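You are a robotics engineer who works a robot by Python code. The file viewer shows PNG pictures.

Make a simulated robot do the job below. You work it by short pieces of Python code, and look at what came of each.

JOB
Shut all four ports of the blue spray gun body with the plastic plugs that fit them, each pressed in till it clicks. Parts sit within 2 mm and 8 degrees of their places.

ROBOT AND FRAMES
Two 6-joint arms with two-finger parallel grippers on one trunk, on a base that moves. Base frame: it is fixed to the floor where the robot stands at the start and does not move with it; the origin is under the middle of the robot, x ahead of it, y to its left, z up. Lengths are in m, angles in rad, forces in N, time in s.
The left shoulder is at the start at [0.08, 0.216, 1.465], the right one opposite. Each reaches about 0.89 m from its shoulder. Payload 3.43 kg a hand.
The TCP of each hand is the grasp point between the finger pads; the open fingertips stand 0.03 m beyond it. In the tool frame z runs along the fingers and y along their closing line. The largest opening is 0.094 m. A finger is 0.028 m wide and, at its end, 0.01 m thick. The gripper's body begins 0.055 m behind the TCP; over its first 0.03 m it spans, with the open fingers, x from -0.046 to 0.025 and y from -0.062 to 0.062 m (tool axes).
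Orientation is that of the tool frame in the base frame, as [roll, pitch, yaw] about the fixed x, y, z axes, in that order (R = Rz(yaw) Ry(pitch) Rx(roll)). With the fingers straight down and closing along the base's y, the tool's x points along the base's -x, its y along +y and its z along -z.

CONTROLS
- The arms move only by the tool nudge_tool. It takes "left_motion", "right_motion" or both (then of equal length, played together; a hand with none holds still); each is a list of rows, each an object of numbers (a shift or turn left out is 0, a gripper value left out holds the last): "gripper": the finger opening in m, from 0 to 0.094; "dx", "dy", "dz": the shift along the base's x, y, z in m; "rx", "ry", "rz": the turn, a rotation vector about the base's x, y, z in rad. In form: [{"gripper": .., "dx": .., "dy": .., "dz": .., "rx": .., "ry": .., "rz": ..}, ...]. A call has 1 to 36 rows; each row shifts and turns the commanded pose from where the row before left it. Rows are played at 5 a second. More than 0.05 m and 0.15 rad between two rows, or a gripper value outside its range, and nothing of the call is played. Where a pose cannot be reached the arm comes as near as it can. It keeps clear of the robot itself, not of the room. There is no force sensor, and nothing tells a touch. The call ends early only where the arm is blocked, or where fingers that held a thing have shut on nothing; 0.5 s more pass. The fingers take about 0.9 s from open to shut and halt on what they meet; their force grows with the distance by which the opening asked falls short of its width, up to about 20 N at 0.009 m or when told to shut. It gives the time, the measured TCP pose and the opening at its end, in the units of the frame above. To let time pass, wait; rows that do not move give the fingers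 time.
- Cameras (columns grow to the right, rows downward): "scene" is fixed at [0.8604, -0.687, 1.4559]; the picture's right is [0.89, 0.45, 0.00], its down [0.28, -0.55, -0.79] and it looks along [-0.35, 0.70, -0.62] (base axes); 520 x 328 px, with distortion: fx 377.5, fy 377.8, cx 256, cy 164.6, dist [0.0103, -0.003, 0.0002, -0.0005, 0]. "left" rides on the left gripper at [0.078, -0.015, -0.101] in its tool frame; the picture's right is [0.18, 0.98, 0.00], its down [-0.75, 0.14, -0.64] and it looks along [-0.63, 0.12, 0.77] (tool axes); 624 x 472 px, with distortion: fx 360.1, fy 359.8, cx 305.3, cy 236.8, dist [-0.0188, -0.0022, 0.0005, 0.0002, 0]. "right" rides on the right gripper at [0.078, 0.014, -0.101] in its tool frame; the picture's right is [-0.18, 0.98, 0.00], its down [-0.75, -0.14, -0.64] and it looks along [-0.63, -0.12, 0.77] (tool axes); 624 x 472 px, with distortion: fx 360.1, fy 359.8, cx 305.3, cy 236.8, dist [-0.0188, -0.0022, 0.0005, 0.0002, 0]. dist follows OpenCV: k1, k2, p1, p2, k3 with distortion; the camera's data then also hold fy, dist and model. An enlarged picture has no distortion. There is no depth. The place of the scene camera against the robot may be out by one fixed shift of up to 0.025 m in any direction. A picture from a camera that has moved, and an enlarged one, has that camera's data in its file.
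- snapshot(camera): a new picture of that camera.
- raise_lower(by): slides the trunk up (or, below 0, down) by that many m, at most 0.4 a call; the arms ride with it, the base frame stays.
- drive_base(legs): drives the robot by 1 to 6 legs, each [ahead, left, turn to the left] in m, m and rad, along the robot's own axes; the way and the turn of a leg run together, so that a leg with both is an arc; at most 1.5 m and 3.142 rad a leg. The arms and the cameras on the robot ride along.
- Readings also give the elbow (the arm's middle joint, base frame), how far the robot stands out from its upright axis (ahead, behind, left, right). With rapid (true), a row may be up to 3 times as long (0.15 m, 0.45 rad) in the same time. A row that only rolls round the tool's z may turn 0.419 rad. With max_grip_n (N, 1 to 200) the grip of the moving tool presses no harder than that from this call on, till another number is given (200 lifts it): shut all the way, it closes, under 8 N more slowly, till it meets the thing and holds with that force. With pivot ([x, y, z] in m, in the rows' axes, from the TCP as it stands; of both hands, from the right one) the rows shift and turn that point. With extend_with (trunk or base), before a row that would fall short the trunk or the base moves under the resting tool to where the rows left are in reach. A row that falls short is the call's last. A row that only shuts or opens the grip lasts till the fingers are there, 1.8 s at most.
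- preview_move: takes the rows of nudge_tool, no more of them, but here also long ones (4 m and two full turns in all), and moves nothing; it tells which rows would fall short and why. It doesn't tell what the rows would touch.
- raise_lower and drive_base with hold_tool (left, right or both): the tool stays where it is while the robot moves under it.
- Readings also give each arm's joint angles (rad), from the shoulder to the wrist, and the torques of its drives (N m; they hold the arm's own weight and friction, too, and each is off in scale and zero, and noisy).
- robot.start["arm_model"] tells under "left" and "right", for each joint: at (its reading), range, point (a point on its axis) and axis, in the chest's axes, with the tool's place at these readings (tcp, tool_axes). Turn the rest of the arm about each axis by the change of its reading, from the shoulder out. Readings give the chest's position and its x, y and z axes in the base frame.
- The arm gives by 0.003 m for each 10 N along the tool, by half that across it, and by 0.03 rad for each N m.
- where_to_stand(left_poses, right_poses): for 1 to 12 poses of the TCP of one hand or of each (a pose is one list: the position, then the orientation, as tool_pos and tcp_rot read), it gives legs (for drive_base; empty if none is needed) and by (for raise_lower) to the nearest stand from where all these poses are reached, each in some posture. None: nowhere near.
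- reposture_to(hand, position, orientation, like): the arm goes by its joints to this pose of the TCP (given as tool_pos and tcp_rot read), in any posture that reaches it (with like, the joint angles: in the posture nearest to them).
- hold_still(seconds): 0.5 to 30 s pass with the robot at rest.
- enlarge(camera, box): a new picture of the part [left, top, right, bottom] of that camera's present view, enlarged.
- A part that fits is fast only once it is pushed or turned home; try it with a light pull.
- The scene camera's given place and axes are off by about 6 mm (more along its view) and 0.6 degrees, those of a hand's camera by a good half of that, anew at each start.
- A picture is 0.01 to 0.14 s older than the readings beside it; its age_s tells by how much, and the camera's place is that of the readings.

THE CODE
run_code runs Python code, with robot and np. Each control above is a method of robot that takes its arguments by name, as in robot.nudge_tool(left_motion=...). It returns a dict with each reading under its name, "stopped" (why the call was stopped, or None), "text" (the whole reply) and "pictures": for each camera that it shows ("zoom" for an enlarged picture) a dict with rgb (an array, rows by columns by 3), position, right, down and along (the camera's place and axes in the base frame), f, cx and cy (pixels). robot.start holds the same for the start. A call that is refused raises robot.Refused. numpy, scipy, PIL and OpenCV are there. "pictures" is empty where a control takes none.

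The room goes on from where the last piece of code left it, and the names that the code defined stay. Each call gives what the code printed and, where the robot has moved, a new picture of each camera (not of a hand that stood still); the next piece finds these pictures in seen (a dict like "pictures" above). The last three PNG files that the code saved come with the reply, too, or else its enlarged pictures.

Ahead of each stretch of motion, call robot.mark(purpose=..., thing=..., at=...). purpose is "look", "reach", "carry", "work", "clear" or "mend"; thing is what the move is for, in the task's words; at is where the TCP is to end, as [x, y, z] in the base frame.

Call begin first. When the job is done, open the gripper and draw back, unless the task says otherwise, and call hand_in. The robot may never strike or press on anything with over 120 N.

Request:
begin()

```text
The code runs in /workdir/runs/start0.
time: 0.0
left_tool_pos: [0.6097, 0.0625, 1.0851]
left_tcp_rot: [-3.141, 0.0, -3.141]
left_gripper_width: 0.0942
left_joint angles: [-0.283, 0.637, 0.0, 1.347, 0.0, -1.984, 0.283]
left_joint torques: [-1.09, 20.69, -0.87, 6.73, 0.08, -0.12, -0.32]
left_elbow: [0.3161, 0.1477, 1.197]
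right_tool_pos: [0.5219, -0.3696, 0.9999]
right_tcp_rot: [3.141, 0.0, -3.141]
right_gripper_width: 0.0939
right_joint angles: [0.335, 0.339, 0.0, 1.566, 0.0, -1.904, -0.335]
right_joint torques: [-0.98, 12.13, 0.27, 5.08, 0.03, 0.05, 0.11]
right_elbow: [0.2253, -0.266, 1.1359]
trunk travel left (down, up): [-0.797, 0.043]
robot x, y, heading: [0.0021, 0.0028, 0.001]
stands out: [0.658, 0.332, 0.304, 0.432]
chest position: [0.0009, -0.0007, 1.4665]
chest axes: [[1.0, 0.0, -0.0003], [0.0, 1.0, 0.0001], [0.0003, -0.0001, 1.0]]
at 0 s; pictures: scene, right, left
```

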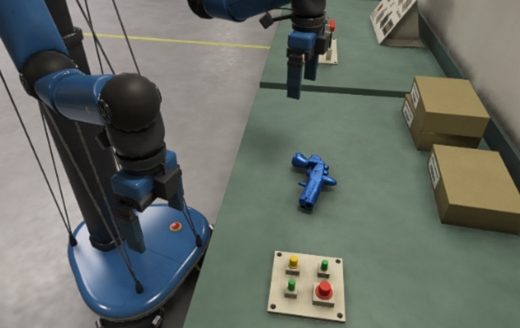

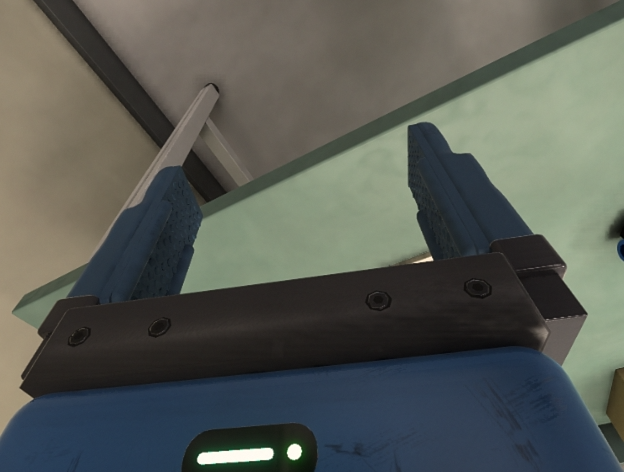

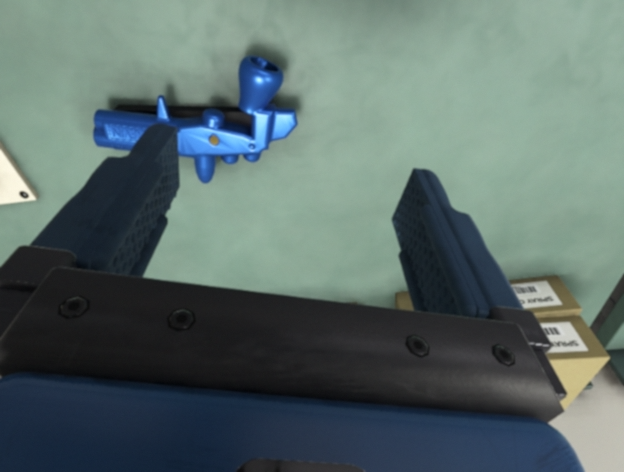

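```python
import json
from PIL import Image
print({k:(v if k!='pictures' else None) for k,v in robot.start.items()})
for c,p in robot.start['pictures'].items(): print(c,{k:v for k,v in p.items() if k!='rgb'})
r=robot.enlarge(camera='scene',box=[270,140,360,220])
print(r['text'])
r=robot.enlarge(camera='left',box=[80,40,320,200])
r=robot.enlarge(camera='scene',box=[260,0,460,130])
```

```text
{'stopped': None, 'text': 'time: 0.0\nleft_tool_pos: [0.6097, 0.0625, 1.0851]\nleft_tcp_rot: [-3.141, 0.0, -3.141]\nleft_gripper_width: 0.0942\nleft_joint angles: [-0.283, 0.637, 0.0, 1.347, 0.0, -1.984, 0.283]\nleft_joint torques: [-1.09, 20.69, -0.87, 6.73, 0.08, -0.12, -0.32]\nleft_elbow: [0.3161, 0.1477, 1.197]\nright_tool_pos: [0.5219, -0.3696, 0.9999]\nright_tcp_rot: [3.141, 0.0, -3.141]\nright_gripper_width: 0.0939\nright_joint angles: [0.335, 0.339, 0.0, 1.566, 0.0, -1.904, -0.335]\nright_joint torques: [-0.98, 12.13, 0.27, 5.08, 0.03, 0.05, 0.11]\nright_elbow: [0.2253, -0.266, 1.1359]\ntrunk travel left (down, up): [-0.797, 0.043]\nrobot x, y, heading: [0.0021, 0.0028, 0.001]\nstands out: [0.658, 0.332, 0.304, 0.432]\nchest position: [0.0009, -0.0007, 1.4665]\nchest axes: [[1.0, 0.0, -0.0003], [0.0, 1.0, 0.0001], [0.0003, -0.0001, 1.0]]', 'time': 0.0, 'left_tool_pos': [0.6097, 0.0625, 1.0851], 'left_tcp_rot': [-3.141, 0.0, -3.141], 'left_gripper_width': 0.0942, 'left_joint angles': [-0.283, 0.637, 0.0, 1.347, 0.0, -1.984, 0.283], 'left_joint torques': [-1.09, 20.69, -0.87, 6.73, 0.08, -0.12, -0.32], 'left_elbow': [0.3161, 0.1477, 1.197], 'right_tool_pos': [0.5219, -0.3696, 0.9999], 'right_tcp_rot': [3.141, 0.0, -3.141], 'right_gripper_width': 0.0939, 'right_joint angles': [0.335, 0.339, 0.0, 1.566, 0.0, -1.904, -0.335], 'right_joint torques': [-0.98, 12.13, 0.27, 5.08, 0.03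, 0.05, 0.11], 'right_elbow': [0.2253, -0.266, 1.1359], 'trunk travel left (down, up)': [-0.797, 0.043], 'robot x, y, heading': [0.0021, 0.0028, 0.001], 'stands out': [0.658, 0.332, 0.304, 0.432], 'chest position': [0.0009, -0.0007, 1.4665], 'chest axes': [[1.0, 0.0, -0.0003], [0.0, 1.0, 0.0001], [0.0003, -0.0001, 1.0]], 'pictures': None, 'arm_model': {'left': {'at': [-0.28239, 0.63722, 0.0, 1.34774, 0.0, -1.98496, 0.28239], 'range': [[-1.8675, 1.8675], [-1.15192, 2.16421], [0.0, 0.0], [0.03491, 2.56563], [-2.86234, 2.86234], [-2.00713, 2.00713], [-3.00197, 3.00197]], 'point': [[0.0796, 0.2157, 0.1021], [0.0796, 0.2157, 0.0002], [0.1418, 0.1977, -0.0872], [0.3154, 0.1473, -0.269], [0.419, 0.1173, -0.2619], [0.6088, 0.0622, -0.175], [0.6089, 0.0622, -0.245]], 'axis': [[-0.0003, 0.0001, 1.0], [-0.2786, -0.9604, 0.0], [0.0, 0.0, 0.0], [-0.2786, -0.9604, 0.0], [-0.8791, 0.255, -0.4027], [-0.2786, -0.9604, 0.0], [-0.0003, 0.0001, 1.0]], 'slides': [False, False, False, False, False, False, False], 'tcp': [0.6089, 0.0622, -0.38], 'tool_axes': [[-1.0, 0.0, -0.0003], [0.0, 1.0, -0.0001], [0.0003, -0.0001, -1.0]]}, 'right': {'at': [0.33563, 0.33912, 0.0, 1.56556, 0.0, -1.9045, -0.33563], 'range': [[-1.8675, 1.8675], [-1.15192, 2.16421], [0.0, 0.0], [0.03491, 2.56563], [-2.86234, 2.86234], [-2.00713, 2.00713], [-3.00197, 3.00197]], 'point': [[0.0796, -0.2155, 0.1021], [0.0796, -0.2155, 0.0002], [0.1138, -0.2274, -0.1023], [0.2265, -0.2667, -0.3292], [0.3286, -0.3024, -0.3308], [0.5212, -0.3695, -0.26], [0.5212, -0.3695, -0.33]], 'axis': [[0.0003, -0.0001, -1.0], [-0.3293, -0.9442, 0.0], [0.0, 0.0, 0.0], [-0.3293, -0.9442, 0.0], [0.892, -0.3111, 0.328], [-0.3293, -0.9442, 0.0001], [0.0003, -0.0002, -1.0]], 'slides': [False, False, False, False, False, False, False], 'tcp': [0.5213,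 -0.3696, -0.465], 'tool_axes': [[-1.0, 0.0, -0.0003], [0.0, 1.0, -0.0002], [0.0003, -0.0002, -1.0]]}}}
scene {'position': array([ 0.8604, -0.687 ,  1.4559]), 'right': array([0.8942, 0.4477, 0.    ]), 'down': array([ 0.2757, -0.5506, -0.7879]), 'along': array([-0.3528,  0.7046, -0.6158]), 'f': 377.5, 'cx': 256.0, 'cy': 164.6, 'fy': 377.8, 'dist': array([ 0.0103, -0.003 ,  0.0002, -0.0005,  0.    ]), 'model': 'radial', 'age_s': 0.078}
right {'position': array([ 0.4443, -0.355 ,  1.1023]), 'right': array([0.1841, 0.9829, 0.0014]), 'down': array([ 0.7532, -0.142 ,  0.6423]), 'along': array([ 0.6315, -0.1172, -0.7665]), 'f': 360.1, 'cx': 305.3, 'cy': 236.8, 'fy': 359.8, 'dist': array([-0.0188, -0.0022,  0.0005,  0.0002,  0.    ]), 'model': 'radial', 'age_s': 0.039}
left {'position': array([0.5324, 0.0472, 1.1866]), 'right': array([-1.839e-01,  9.829e-01, -3.000e-04]), 'down': array([0.754 , 0.1413, 0.6415]), 'along': array([ 0.6306,  0.1178, -0.7671]), 'f': 360.1, 'cx': 305.3, 'cy': 236.8, 'fy': 359.8, 'dist': array([-0.0188, -0.0022,  0.0005,  0.0002,  0.    ]), 'model': 'radial', 'age_s': 0.046}
4.10 times; it has an f, cx and cy of its own
at 0 s; pictures: 002_zoom.png, 003_zoom.png, 004_zoom.png
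```

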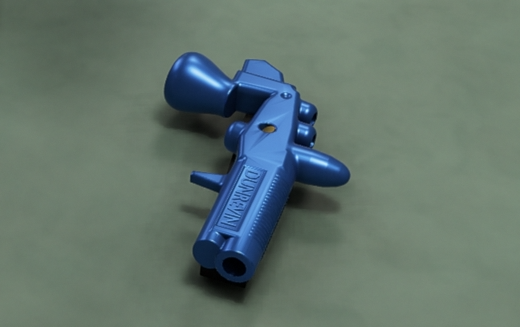

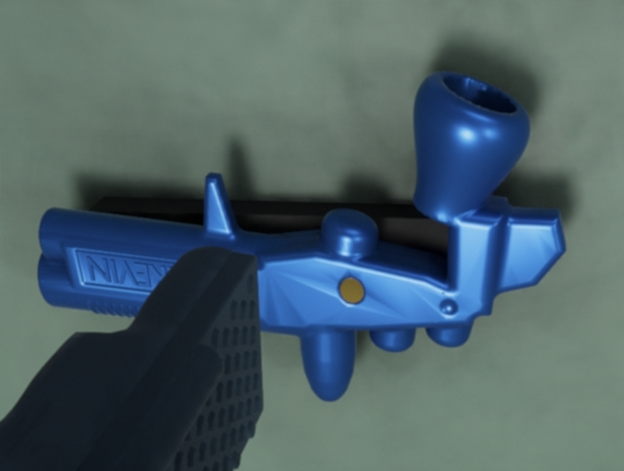

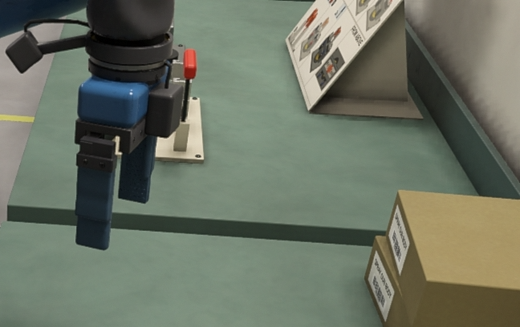

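```python
r=robot.enlarge(camera='scene',box=[360,0,440,55])
r=robot.enlarge(camera='scene',box=[290,0,370,75])
r=robot.enlarge(camera='scene',box=[180,160,520,328])
```

```text
at 0 s; pictures: 005_zoom.png, 006_zoom.png, 007_zoom.png
```

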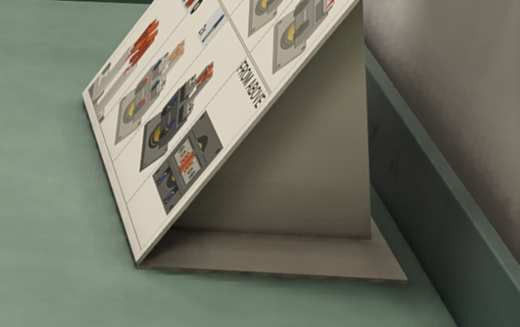

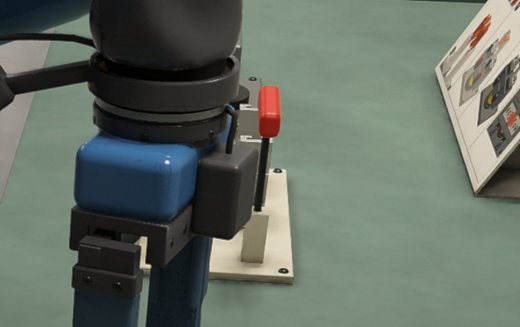

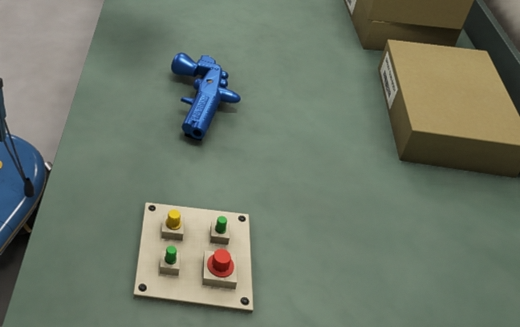

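```python
r=robot.enlarge(camera='right',box=[468,150,624,300])
r=robot.enlarge(camera='left',box=[300,0,624,200])
r=robot.enlarge(camera='left',box=[280,250,420,340])
```

```text
at 0 s; pictures: 008_zoom.png, 009_zoom.png, 010_zoom.png
```

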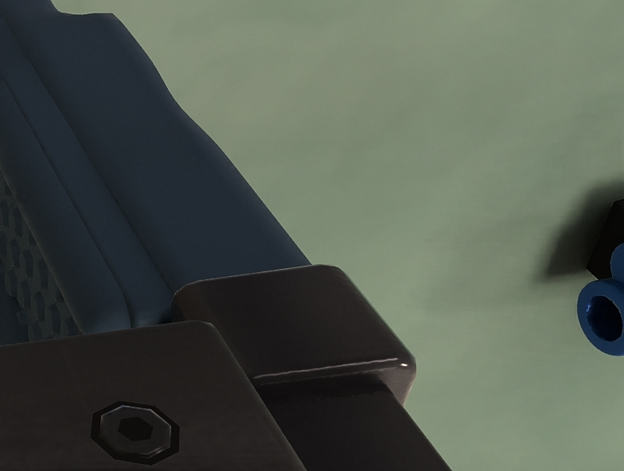

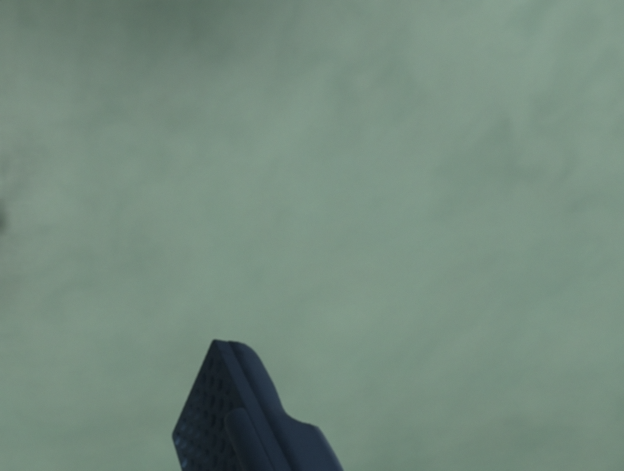

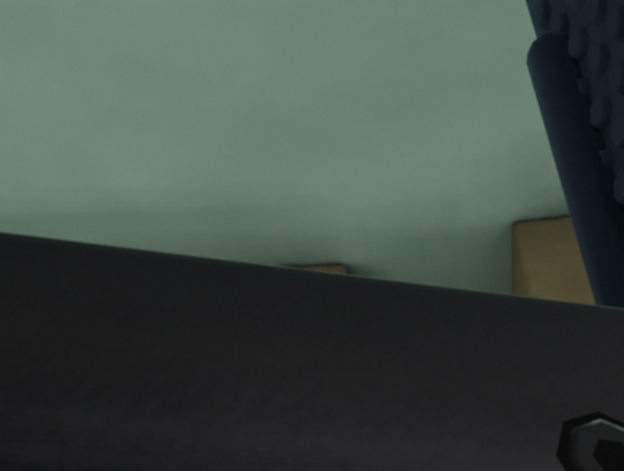

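```python
Z={}
Z['plate']=robot.enlarge(camera='scene',box=[262,248,352,324])['pictures']['zoom']
Z['plateA']=robot.enlarge(camera='scene',box=[275,250,340,285])['pictures']['zoom']
Z['plateB']=robot.enlarge(camera='scene',box=[275,275,340,310])['pictures']['zoom']
for k,p in Z.items(): print(k,{a:b for a,b in p.items() if a!='rgb'},p['rgb'].shape)
```

```text
plate {'position': array([ 0.8604, -0.687 ,  1.4559]), 'right': array([0.8942, 0.4477, 0.    ]), 'down': array([ 0.2757, -0.5506, -0.7879]), 'along': array([-0.3528,  0.7046, -0.6158]), 'f': 1631.3, 'cx': 39.7, 'cy': -359.8, 'age_s': 0.078} (327, 520, 3)
plateA {'position': array([ 0.8604, -0.687 ,  1.4559]), 'right': array([0.8942, 0.4477, 0.    ]), 'down': array([ 0.2757, -0.5506, -0.7879]), 'along': array([-0.3528,  0.7046, -0.6158]), 'f': 3022.6, 'cx': -152.4, 'cy': -659.1, 'age_s': 0.078} (327, 520, 3)
plateB {'position': array([ 0.8604, -0.687 ,  1.4559]), 'right': array([0.8942, 0.4477, 0.    ]), 'down': array([ 0.2757, -0.5506, -0.7879]), 'along': array([-0.3528,  0.7046, -0.6158]), 'f': 3022.6, 'cx': -152.4, 'cy': -858.3, 'age_s': 0.078} (327, 520, 3)
at 0 s; pictures: 011_zoom.png, 012_zoom.png, 013_zoom.png
```

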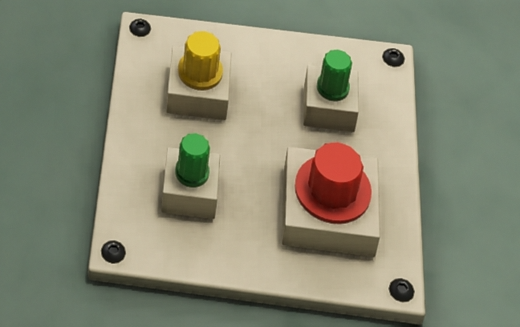

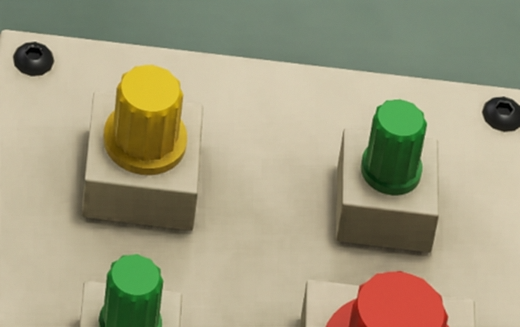

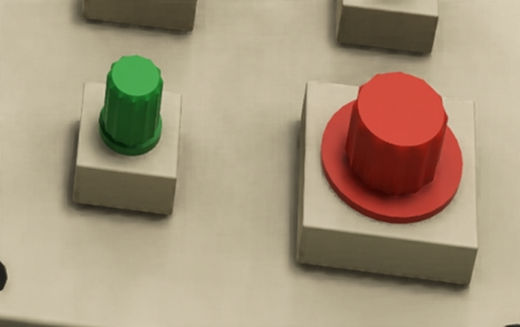

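```python
import cv2
from scipy.spatial.transform import Rotation as Rot
def zoom(cam,box,name=None):
    p=robot.enlarge(camera=cam,box=[float(b) for b in box])['pictures']['zoom']
    if name: Z[name]=p
    return p
def ray(p,u,v):
    if 'dist' in p and p.get('dist') is not None:
        K=np.array([[p['f'],0,p['cx']],[0,p.get('fy',p['f']),p['cy']],[0,0,1]])
        x,y=cv2.undistortPoints(np.array([[[u,v]]],float),K,np.array(p['dist'],float))[0,0]
    else:
        x=(u-p['cx'])/p['f'];y=(v-p['cy'])/p.get('fy',p['f'])
    d=x*np.array(p['right'])+y*np.array(p['down'])+np.array(p['along'])
    return np.array(p['position'],float),d/np.linalg.norm(d)
def proj(p,X):
    X=np.atleast_2d(np.array(X,float))-np.array(p['position'])
    x=X@np.array(p['right']);y=X@np.array(p['down']);z=X@np.array(p['along'])
    x=x/z;y=y/z
    if 'dist' in p and p.get('dist') is not None:
        k1,k2,p1,p2,k3=p['dist'];r2=x*x+y*y;s=1+k1*r2+k2*r2*r2+k3*r2**3
        x,y=x*s+2*p1*x*y+p2*(r2+2*x*x),y*s+p1*(r2+2*y*y)+2*p2*x*y
    return np.squeeze(np.stack([p['f']*x+p['cx'],p.get('fy',p['f'])*y+p['cy']],-1))
def tri(obs):
    A=np.zeros((3,3));b=np.zeros(3);rs=[]
    for p,u,v in obs:
        o,d=ray(p,u,v);M=np.eye(3)-np.outer(d,d);A+=M;b+=M@o;rs.append((o,d))
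    X=np.linalg.solve(A,b)
    return X,[float(np.linalg.norm(np.cross(X-o,d))) for o,d in rs]
def onz(p,u,v,z):
    o,d=ray(p,u,v);return o+d*(z-o[2])/d[2]
np.set_printoptions(precision=4,suppress=True)
zoom('scene',[286,148,342,184],'sA')
zoom('scene',[286,180,342,216],'sB')
zoom('left',[190,90,310,190],'lA')
```

```text
at 0 s; pictures: 014_zoom.png, 015_zoom.png, 016_zoom.png
```

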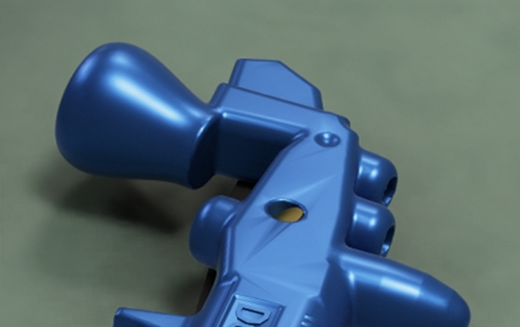

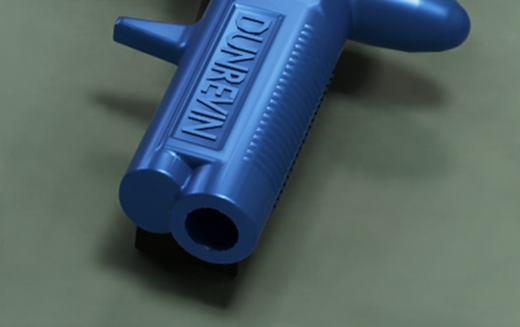

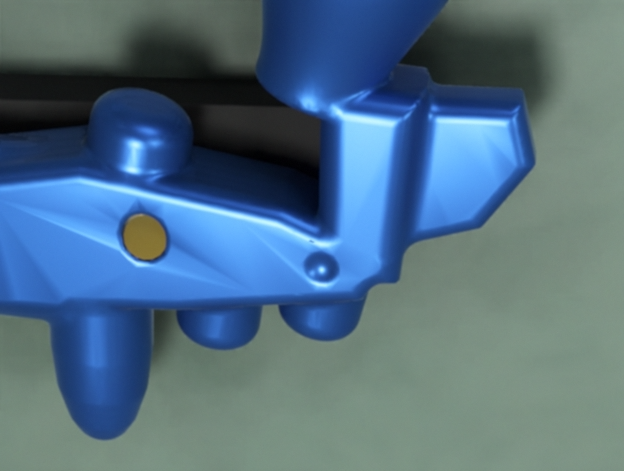

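```python
print(tri([(Z['sA'],286,209),(Z['lA'],144,237)]))
print(tri([(Z['sA'],327,139),(Z['lA'],321,266)]))
print(tri([(Z['sA'],246,60),(Z['lA'],517,122)]))
zoom('left',[85,85,205,175],'lB')
zoom('left',[220,40,310,120],'lC')
zoom('right',[570,200,624,280],'rA')
```

```text
(array([ 0.6789, -0.0052,  0.8968]), [0.0003071682546782791, 0.0003071682546783408])
(array([0.6787, 0.0273, 0.897 ]), [0.00046279688942041223, 0.00046279688942041977])
(array([0.6463, 0.0584, 0.8921]), [0.0004611702720625616, 0.0004611702720626783])
at 0 s; pictures: 017_zoom.png, 018_zoom.png, 019_zoom.png
```

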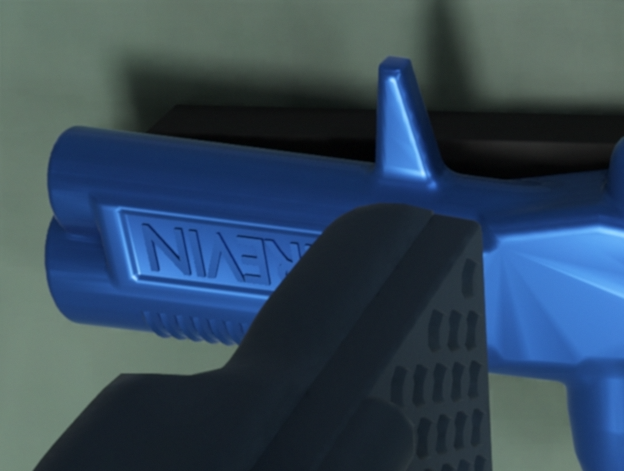

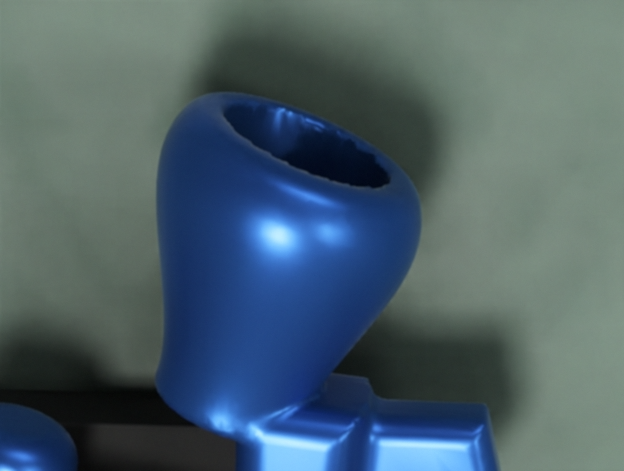

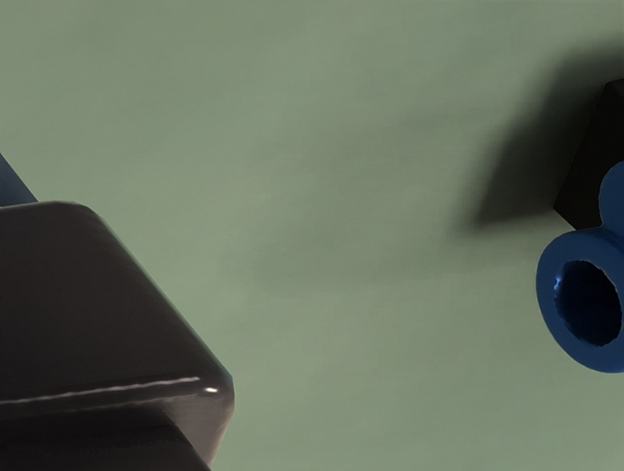

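```python
print('handle port',tri([(Z['sB'],211,229),(Z['rA'],588,302)]))
print('bar corner',tri([(Z['sB'],135,254),(Z['lB'],176,104)]))
print('bar corner2',tri([(Z['sB'],236,278),(Z['rA'],554,207)]))
print('spur tip',tri([(Z['sB'],118,20),(Z['lB'],394,72)]))
def show(p,name,g=0.5):
    im=(255*(p['rgb']/255.)**g).astype(np.uint8);Image.fromarray(im).resize((im.shape[1]*2,im.shape[0]*2),Image.LANCZOS).save(name)
show(Z['sB'],'a.png');show(Z['rA'],'b.png');show(Z['lB'],'c.png')
```

```text
handle port (array([ 0.6987, -0.115 ,  0.8802]), [0.006935086719126881, 0.006935086719127031])
bar corner (array([ 0.6778, -0.0996,  0.8585]), [0.00043018211397026723, 0.0004301821139699992])
bar corner2 (array([ 0.703 , -0.1031,  0.8557]), [0.006623791574121954, 0.0066237915741219205])
spur tip (array([ 0.6526, -0.0515,  0.8878]), [0.0008392210913394008, 0.0008392210913393995])
at 0 s; pictures: a.png, b.png, c.png
```

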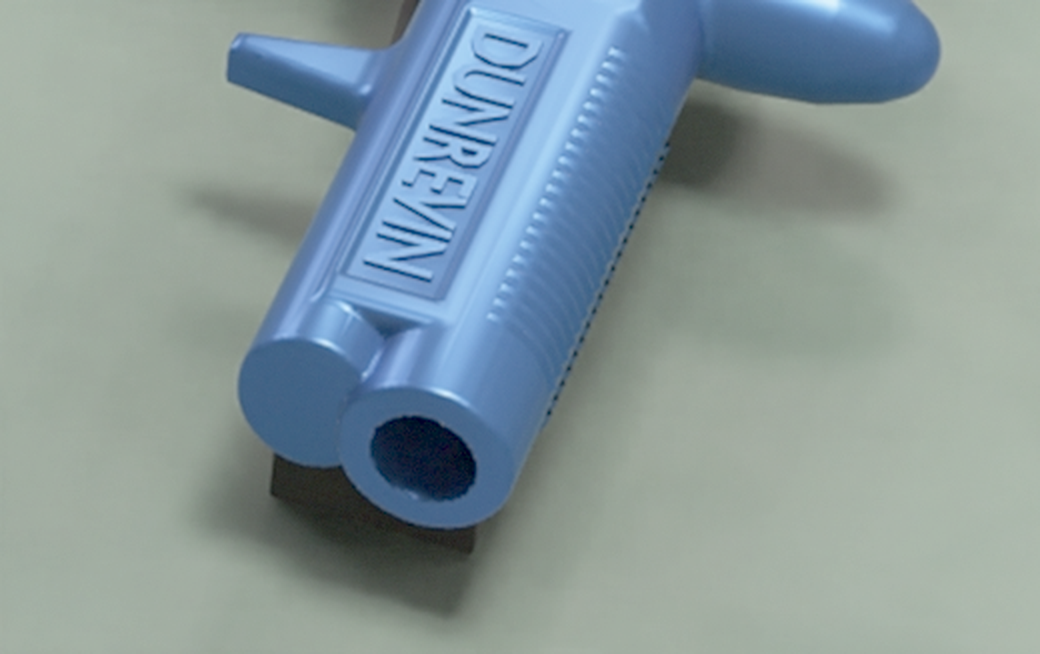

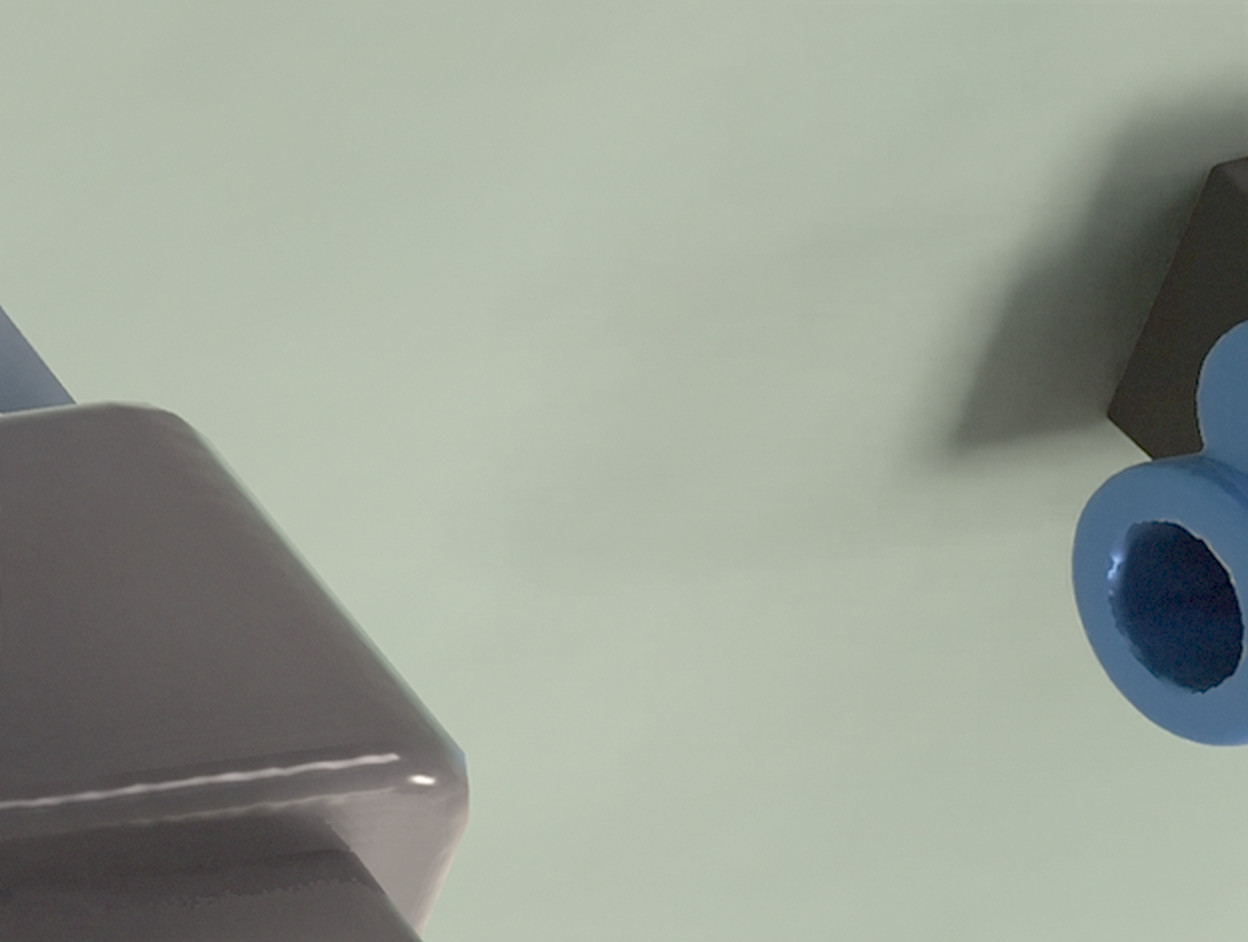

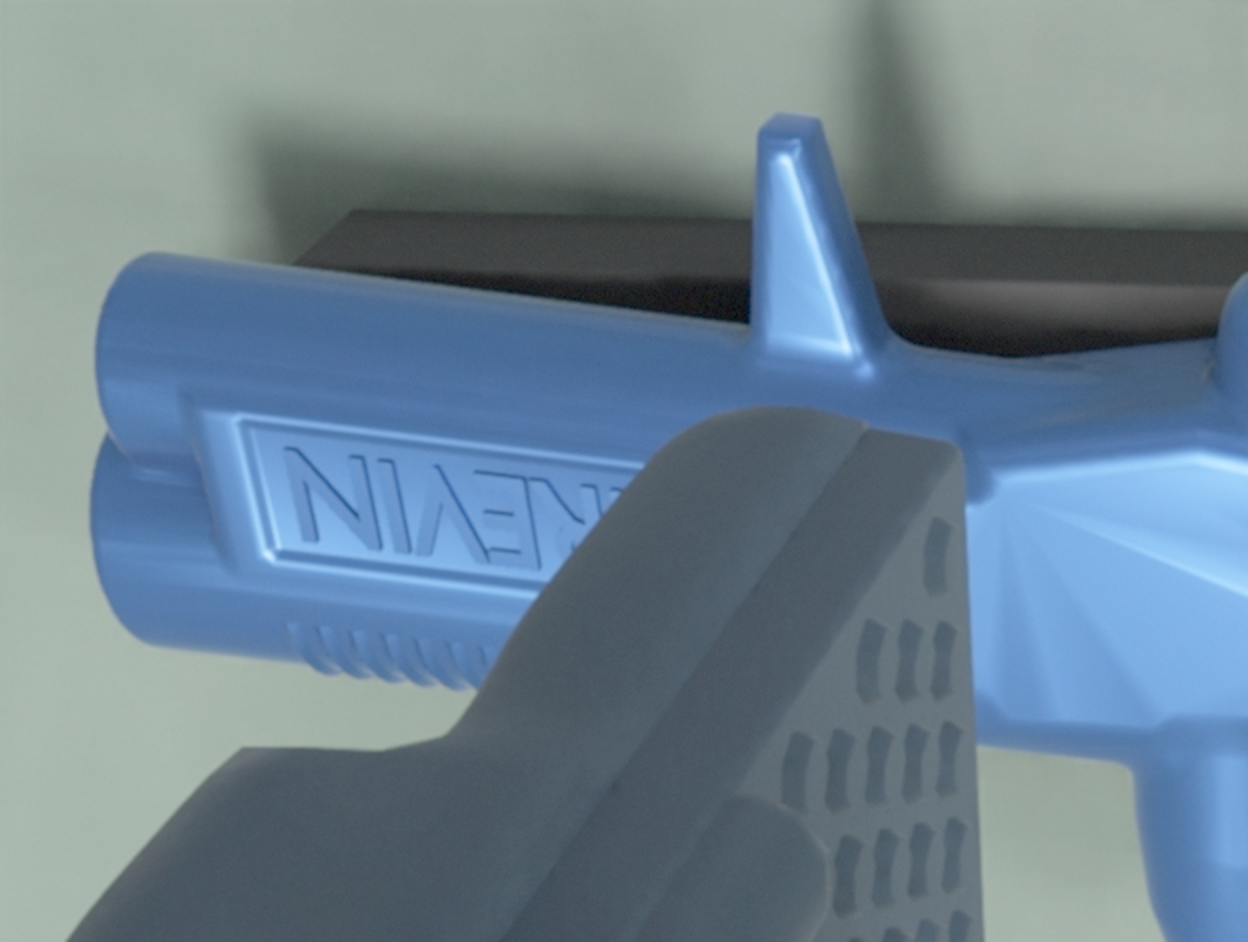

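```python
print('bar corner L/R',tri([(Z['rA'],606,84),(Z['lB'],176,105)]))
X,_=tri([(Z['rA'],606,84),(Z['lB'],176,105)])
o,d=ray(Z['sB'],135,247); print('scene miss', X-(o+d*((X-o)@d)))
zoom('left',[80,40,320,200],'lAll')
zoom('scene',[280,145,350,218],'sAll')
def ortho(p,z,x0,x1,y0,y1,s=5000,g=0.7,grid=0.01):
    # picture: right=+y, down=+x
    ys=np.arange(y0,y1,1/s);xs=np.arange(x0,x1,1/s)
    YY,XX=np.meshgrid(ys,xs)
    uv=proj(p,np.stack([XX.ravel(),YY.ravel(),np.full(XX.size,z)],1)).reshape(XX.shape+(2,)).astype(np.float32)
    im=cv2.remap(p['rgb'],uv[...,0],uv[...,1],cv2.INTER_CUBIC)
    im=(255*(im/255.)**g).astype(np.uint8).copy()
    ov=im.copy()
    for x in np.arange(np.ceil(x0/grid)*grid,x1,grid):
        r=int(round((x-x0)*s));cv2.line(ov,(0,r),(im.shape[1],r),(255,255,0),1);cv2.putText(im,'%.2f'%x,(0,r),0,0.4,(255,0,0),1);cv2.putText(ov,'%.2f'%x,(0,r),0,0.4,(255,0,0),1)
    for y in np.arange(np.ceil(y0/grid)*grid,y1,grid):
        c=int(round((y-y0)*s));cv2.line(ov,(c,0),(c,im.shape[0]),(255,255,0),1);cv2.putText(im,'%.2f'%y,(c,12),0,0.4,(255,0,0),1);cv2.putText(ov,'%.2f'%y,(c,12),0,0.4,(255,0,0),1)
    return cv2.addWeighted(im,0.7,ov,0.3,0)
Image.fromarray(ortho(Z['lAll'],0.884,0.58,0.75,-0.14,0.08)).save('a.png')
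Image.fromarray(ortho(Z['sAll'],0.884,0.58,0.75,-0.14,0.08)).save('b.png')
Image.fromarray(ortho(Z['plate'],0.88,0.65,0.86,-0.42,-0.22)).save('c.png')
```

```text
bar corner L/R (array([ 0.6833, -0.1046,  0.8464]), [0.00043498367998786176, 0.0004349836799878097])
scene miss [ 0.0072 -0.0085 -0.0106]
at 0 s; pictures: a.png, b.png, c.png
```

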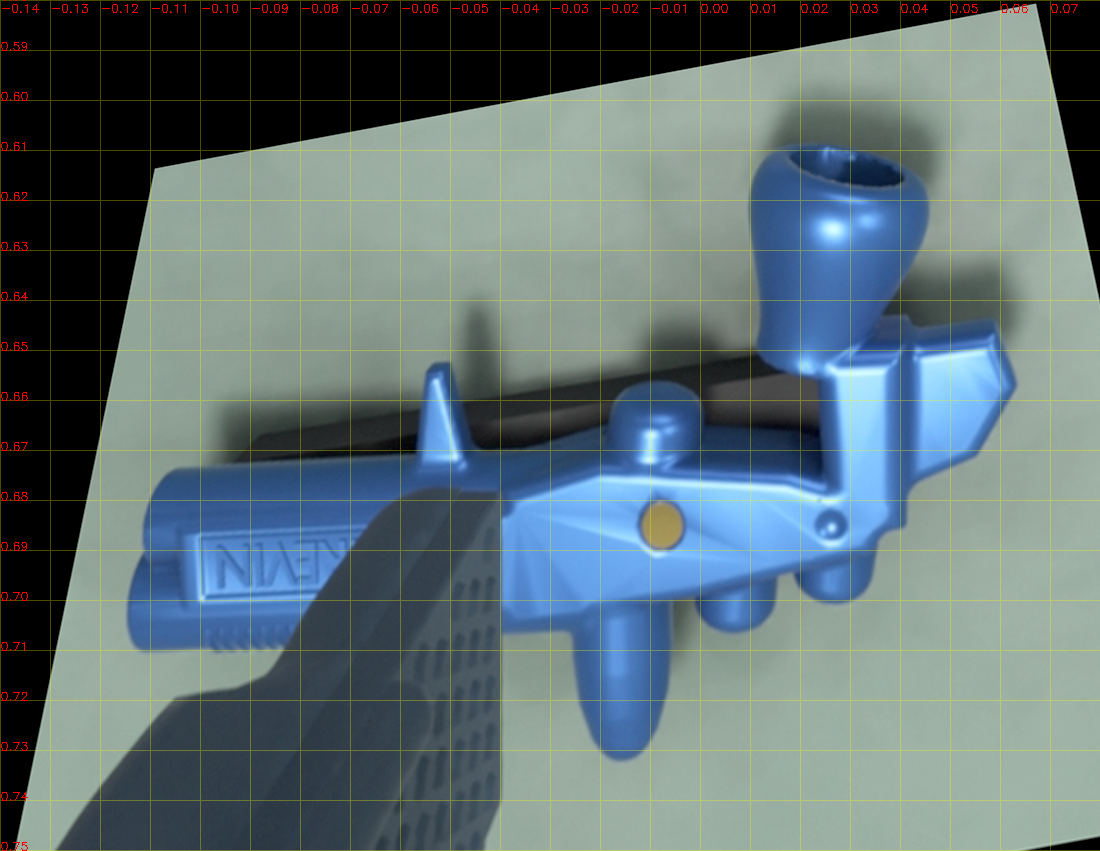

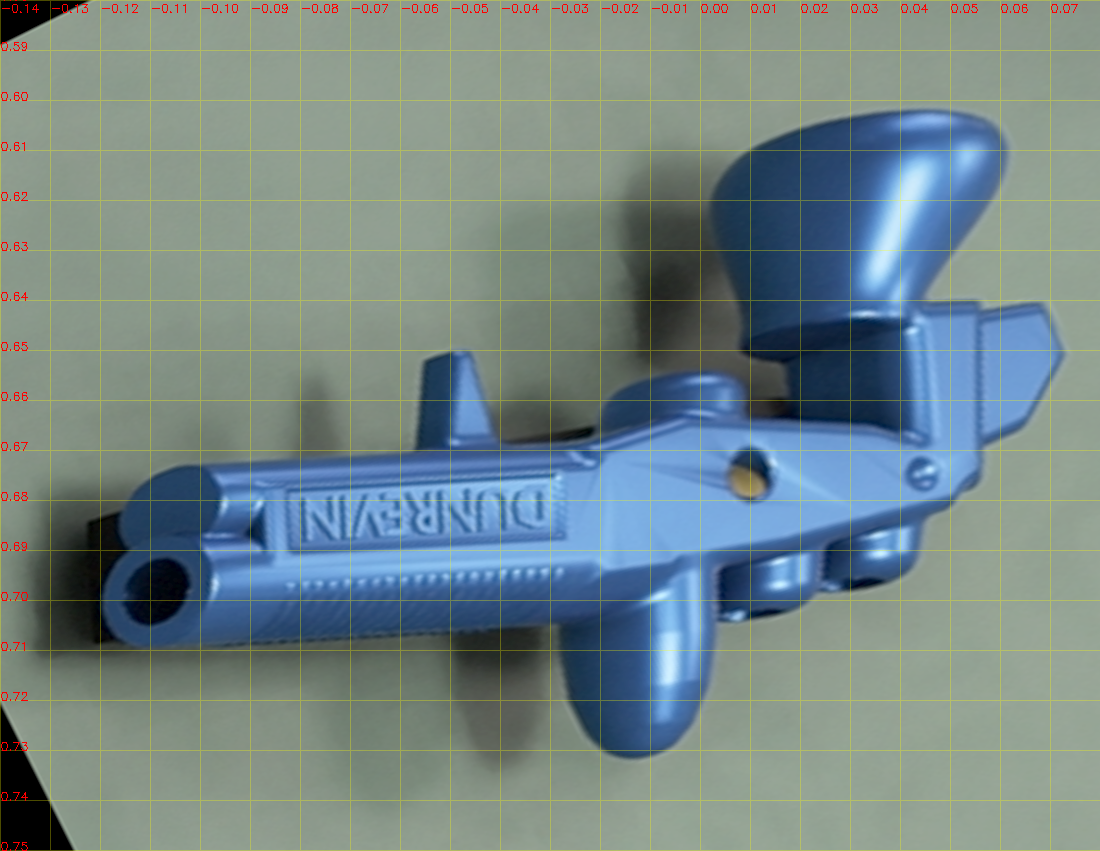

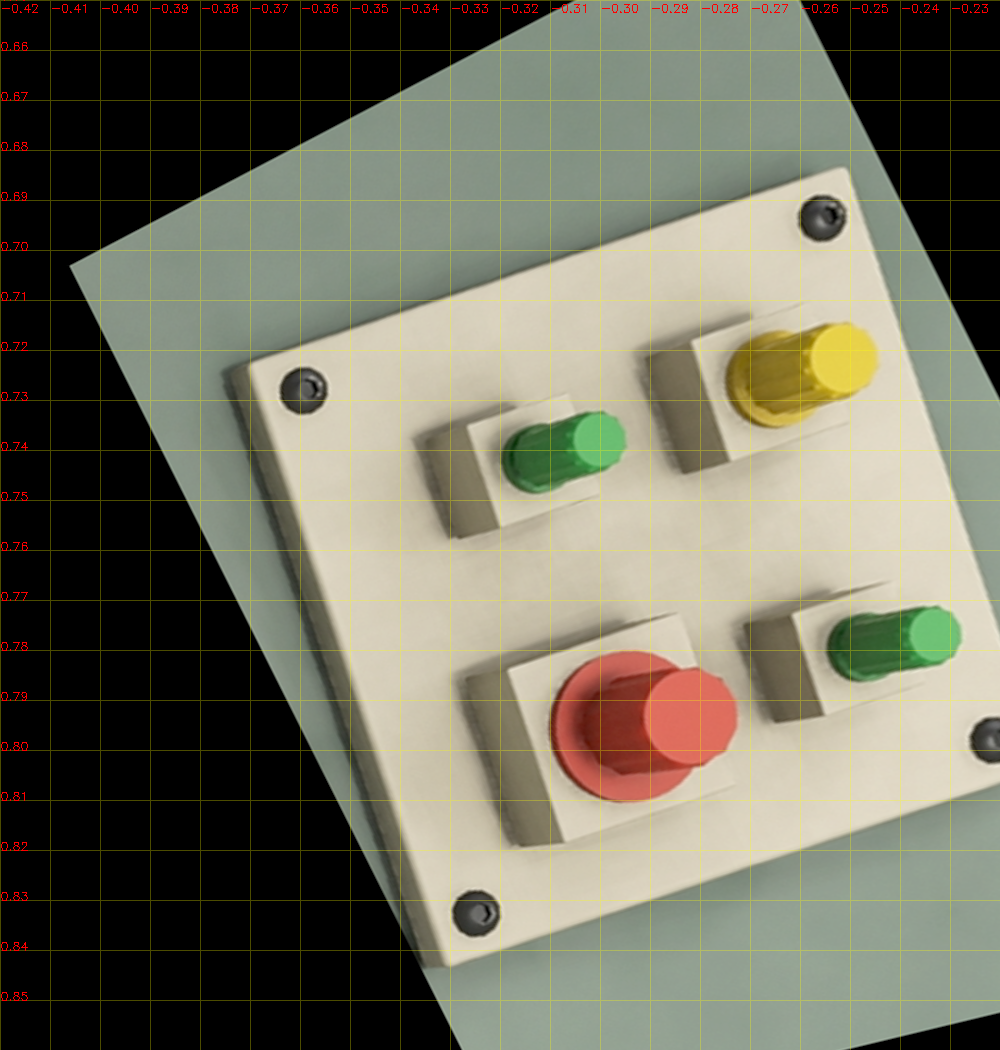

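```python
zoom('scene',[90,150,200,260],'fR')
zoom('scene',[275,45,330,105],'fL')
zoom('left',[0,140,80,215],'lP')
zoom('right',[380,220,470,290],'rP')
show(Z['fR'],'a.png',0.6);show(Z['fL'],'b.png',0.6)
Image.fromarray(np.hstack([Z['lP']['rgb'],Z['rP']['rgb']])).save('c.png')
```

```text
at 0 s; pictures: a.png, b.png, c.png
```

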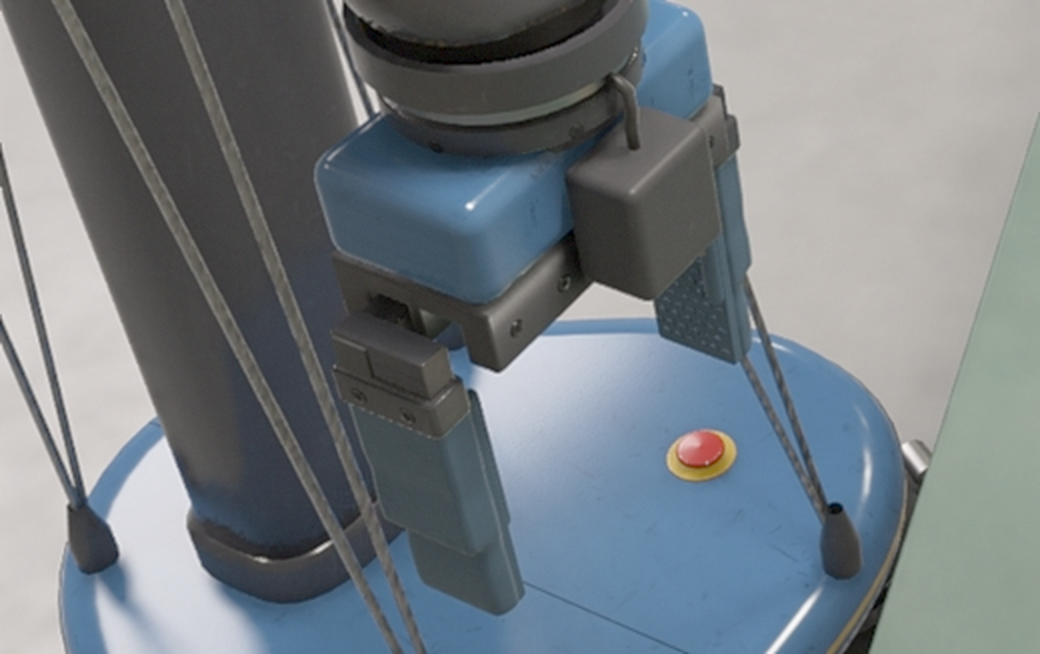

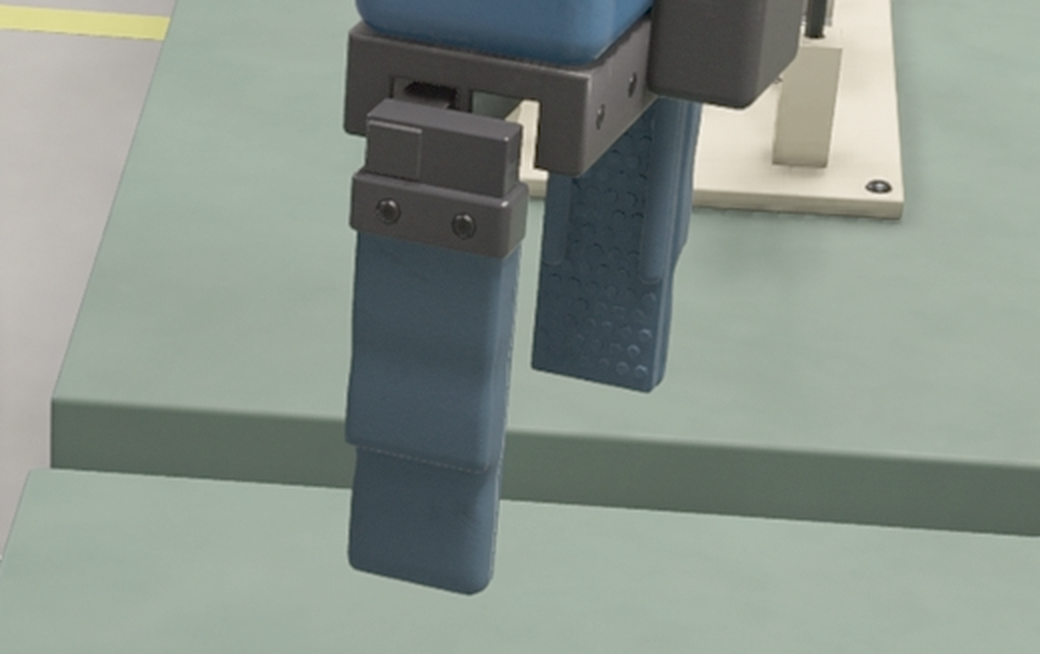

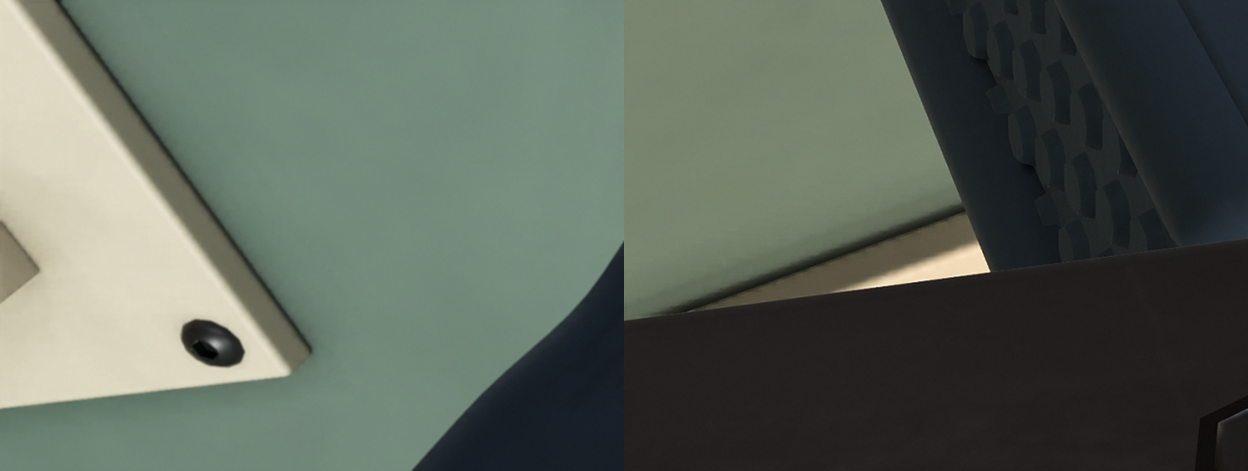

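```python
from scipy.optimize import least_squares
for k,p in Z.items():
    p['cam']={'s':'scene','p':'scene','f':'scene','l':'left','r':'right'}[k[0]]
st0=robot.start
def Tof(r,h):
    T=np.eye(4);T[:3,:3]=Rot.from_euler('xyz',r[h+'_tcp_rot']).as_matrix();T[:3,3]=r[h+'_tool_pos'];return T
last=dict(st0)
for p in Z.values(): p['T']={h:Tof(st0,h) for h in('left','right')};p['w']={h:st0[h+'_gripper_width'] for h in('left','right')}
def zoom(cam,box,name=None):
    p=robot.enlarge(camera=cam,box=[float(b) for b in box])['pictures']['zoom']
    p['cam']=cam;p['T']={h:Tof(last,h) for h in('left','right')};p['w']={h:last[h+'_gripper_width'] for h in('left','right')}
    if name: Z[name]=p
    return p
CAL={c:np.zeros(6) for c in('scene','left','right')}
def cor(p,cal=None):
    c=(cal or CAL)[p['cam']]
    R=np.stack([p['right'],p['down'],p['along']],1);U,_,Vt=np.linalg.svd(R);R=U@Vt
    q=dict(p);q['position']=np.array(p['position'])+R@c[:3];R2=R@Rot.from_rotvec(c[3:]).as_matrix()
    q['right'],q['down'],q['along']=R2[:,0],R2[:,1],R2[:,2];return q
def xf(T,X): return np.array(X,float)@T[:3,:3].T+T[:3,3]
# finger corners predicted in scene
for n,h in(('fR','right'),('fL','left')):
    for sx in(1,-1):
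        for sy in(1,-1):
            print(n,sx,sy,2*proj(Z[n],xf(Z[n]['T'][h],[0.014*sx,0.047*sy,0.03])))
for h in('left','right'):
    p=st0['pictures'][h]
    for sx in(1,-1):
        for sy in(1,-1):
            print(h,sx,sy,proj(p,xf(Tof(st0,h),[0.014*sx,0.047*sy,0.03])))
    T=Tof(st0,h);print('cam in tool',xf(np.linalg.inv(T),p['position']),T[:3,:3].T@p['along'],T[:3,:3].T@p['right'])
S=st0['pictures']['scene']
for uv in[(260,88),(222,206),(183,327)]: print('edge',onz(S,*uv,0.861))
Rr=st0['pictures']['right']
for uv in[(620,15),(205,218),(15,312)]: print('edge R',onz(Rr,*uv,0.85))
print('leg',onz(Rr,211,90,0))
for uv in[(210,230),(190,275),(140,315)]: print('base',onz(S,*uv,0.25))
zoom('right',[380,110,480,190],'rf1');zoom('right',[135,155,235,235],'rf2');zoom('left',[110,115,210,200],'lf2');zoom('left',[370,155,470,235],'lf1')
g=lambda a:(255*(a/255.)**0.55).astype(np.uint8)
Image.fromarray(g(np.hstack([Z['rf2']['rgb'],Z['rf1']['rgb']]))).save('a.png')
Image.fromarray(g(np.hstack([Z['lf2']['rgb'],Z['lf1']['rgb']]))).save('b.png')
```

```text
fR 1 1 [676.9601 368.2651]
fR 1 -1 [468.619  588.5523]
fR -1 1 [753.6473 398.2958]
fR -1 -1 [550.3076 625.4703]
fL 1 1 [560.3117 409.4035]
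fL 1 -1 [396.045  594.0242]
fL -1 1 [682.395  435.1951]
fL -1 -1 [525.9702 624.0948]
left 1 1 [425.5707 169.33  ]
left 1 -1 [193.3341 129.4372]
left -1 1 [401.7887 222.1744]
left -1 -1 [194.0297 190.5142]
cam in tool [ 0.0773 -0.0153 -0.1015] [-0.6307  0.1179  0.767 ] [ 0.1833  0.983  -0.0003]
right 1 1 [418.2134 128.2715]
right 1 -1 [187.1577 168.4438]
right -1 1 [417.4851 189.131 ]
right -1 -1 [210.6851 221.0677]
cam in tool [ 0.0776  0.0147 -0.1024] [-0.6314 -0.118   0.7664] [-0.1847  0.9828 -0.0008]
edge [0.3397 0.3838 0.861 ]
edge [ 0.5189 -0.1752  0.861 ]
edge [ 0.6065 -0.4486  0.861 ]
edge R [ 0.513  -0.1711  0.85  ]
edge R [ 0.6147 -0.476   0.85  ]
edge R [ 0.7001 -0.7351  0.85  ]
leg [ 0.7375 -0.6949  0.    ]
base [0.1966 0.2026 0.25  ]
base [ 0.2495 -0.0228  0.25  ]
base [ 0.1886 -0.2338  0.25  ]
at 0 s; pictures: a.png, b.png
```

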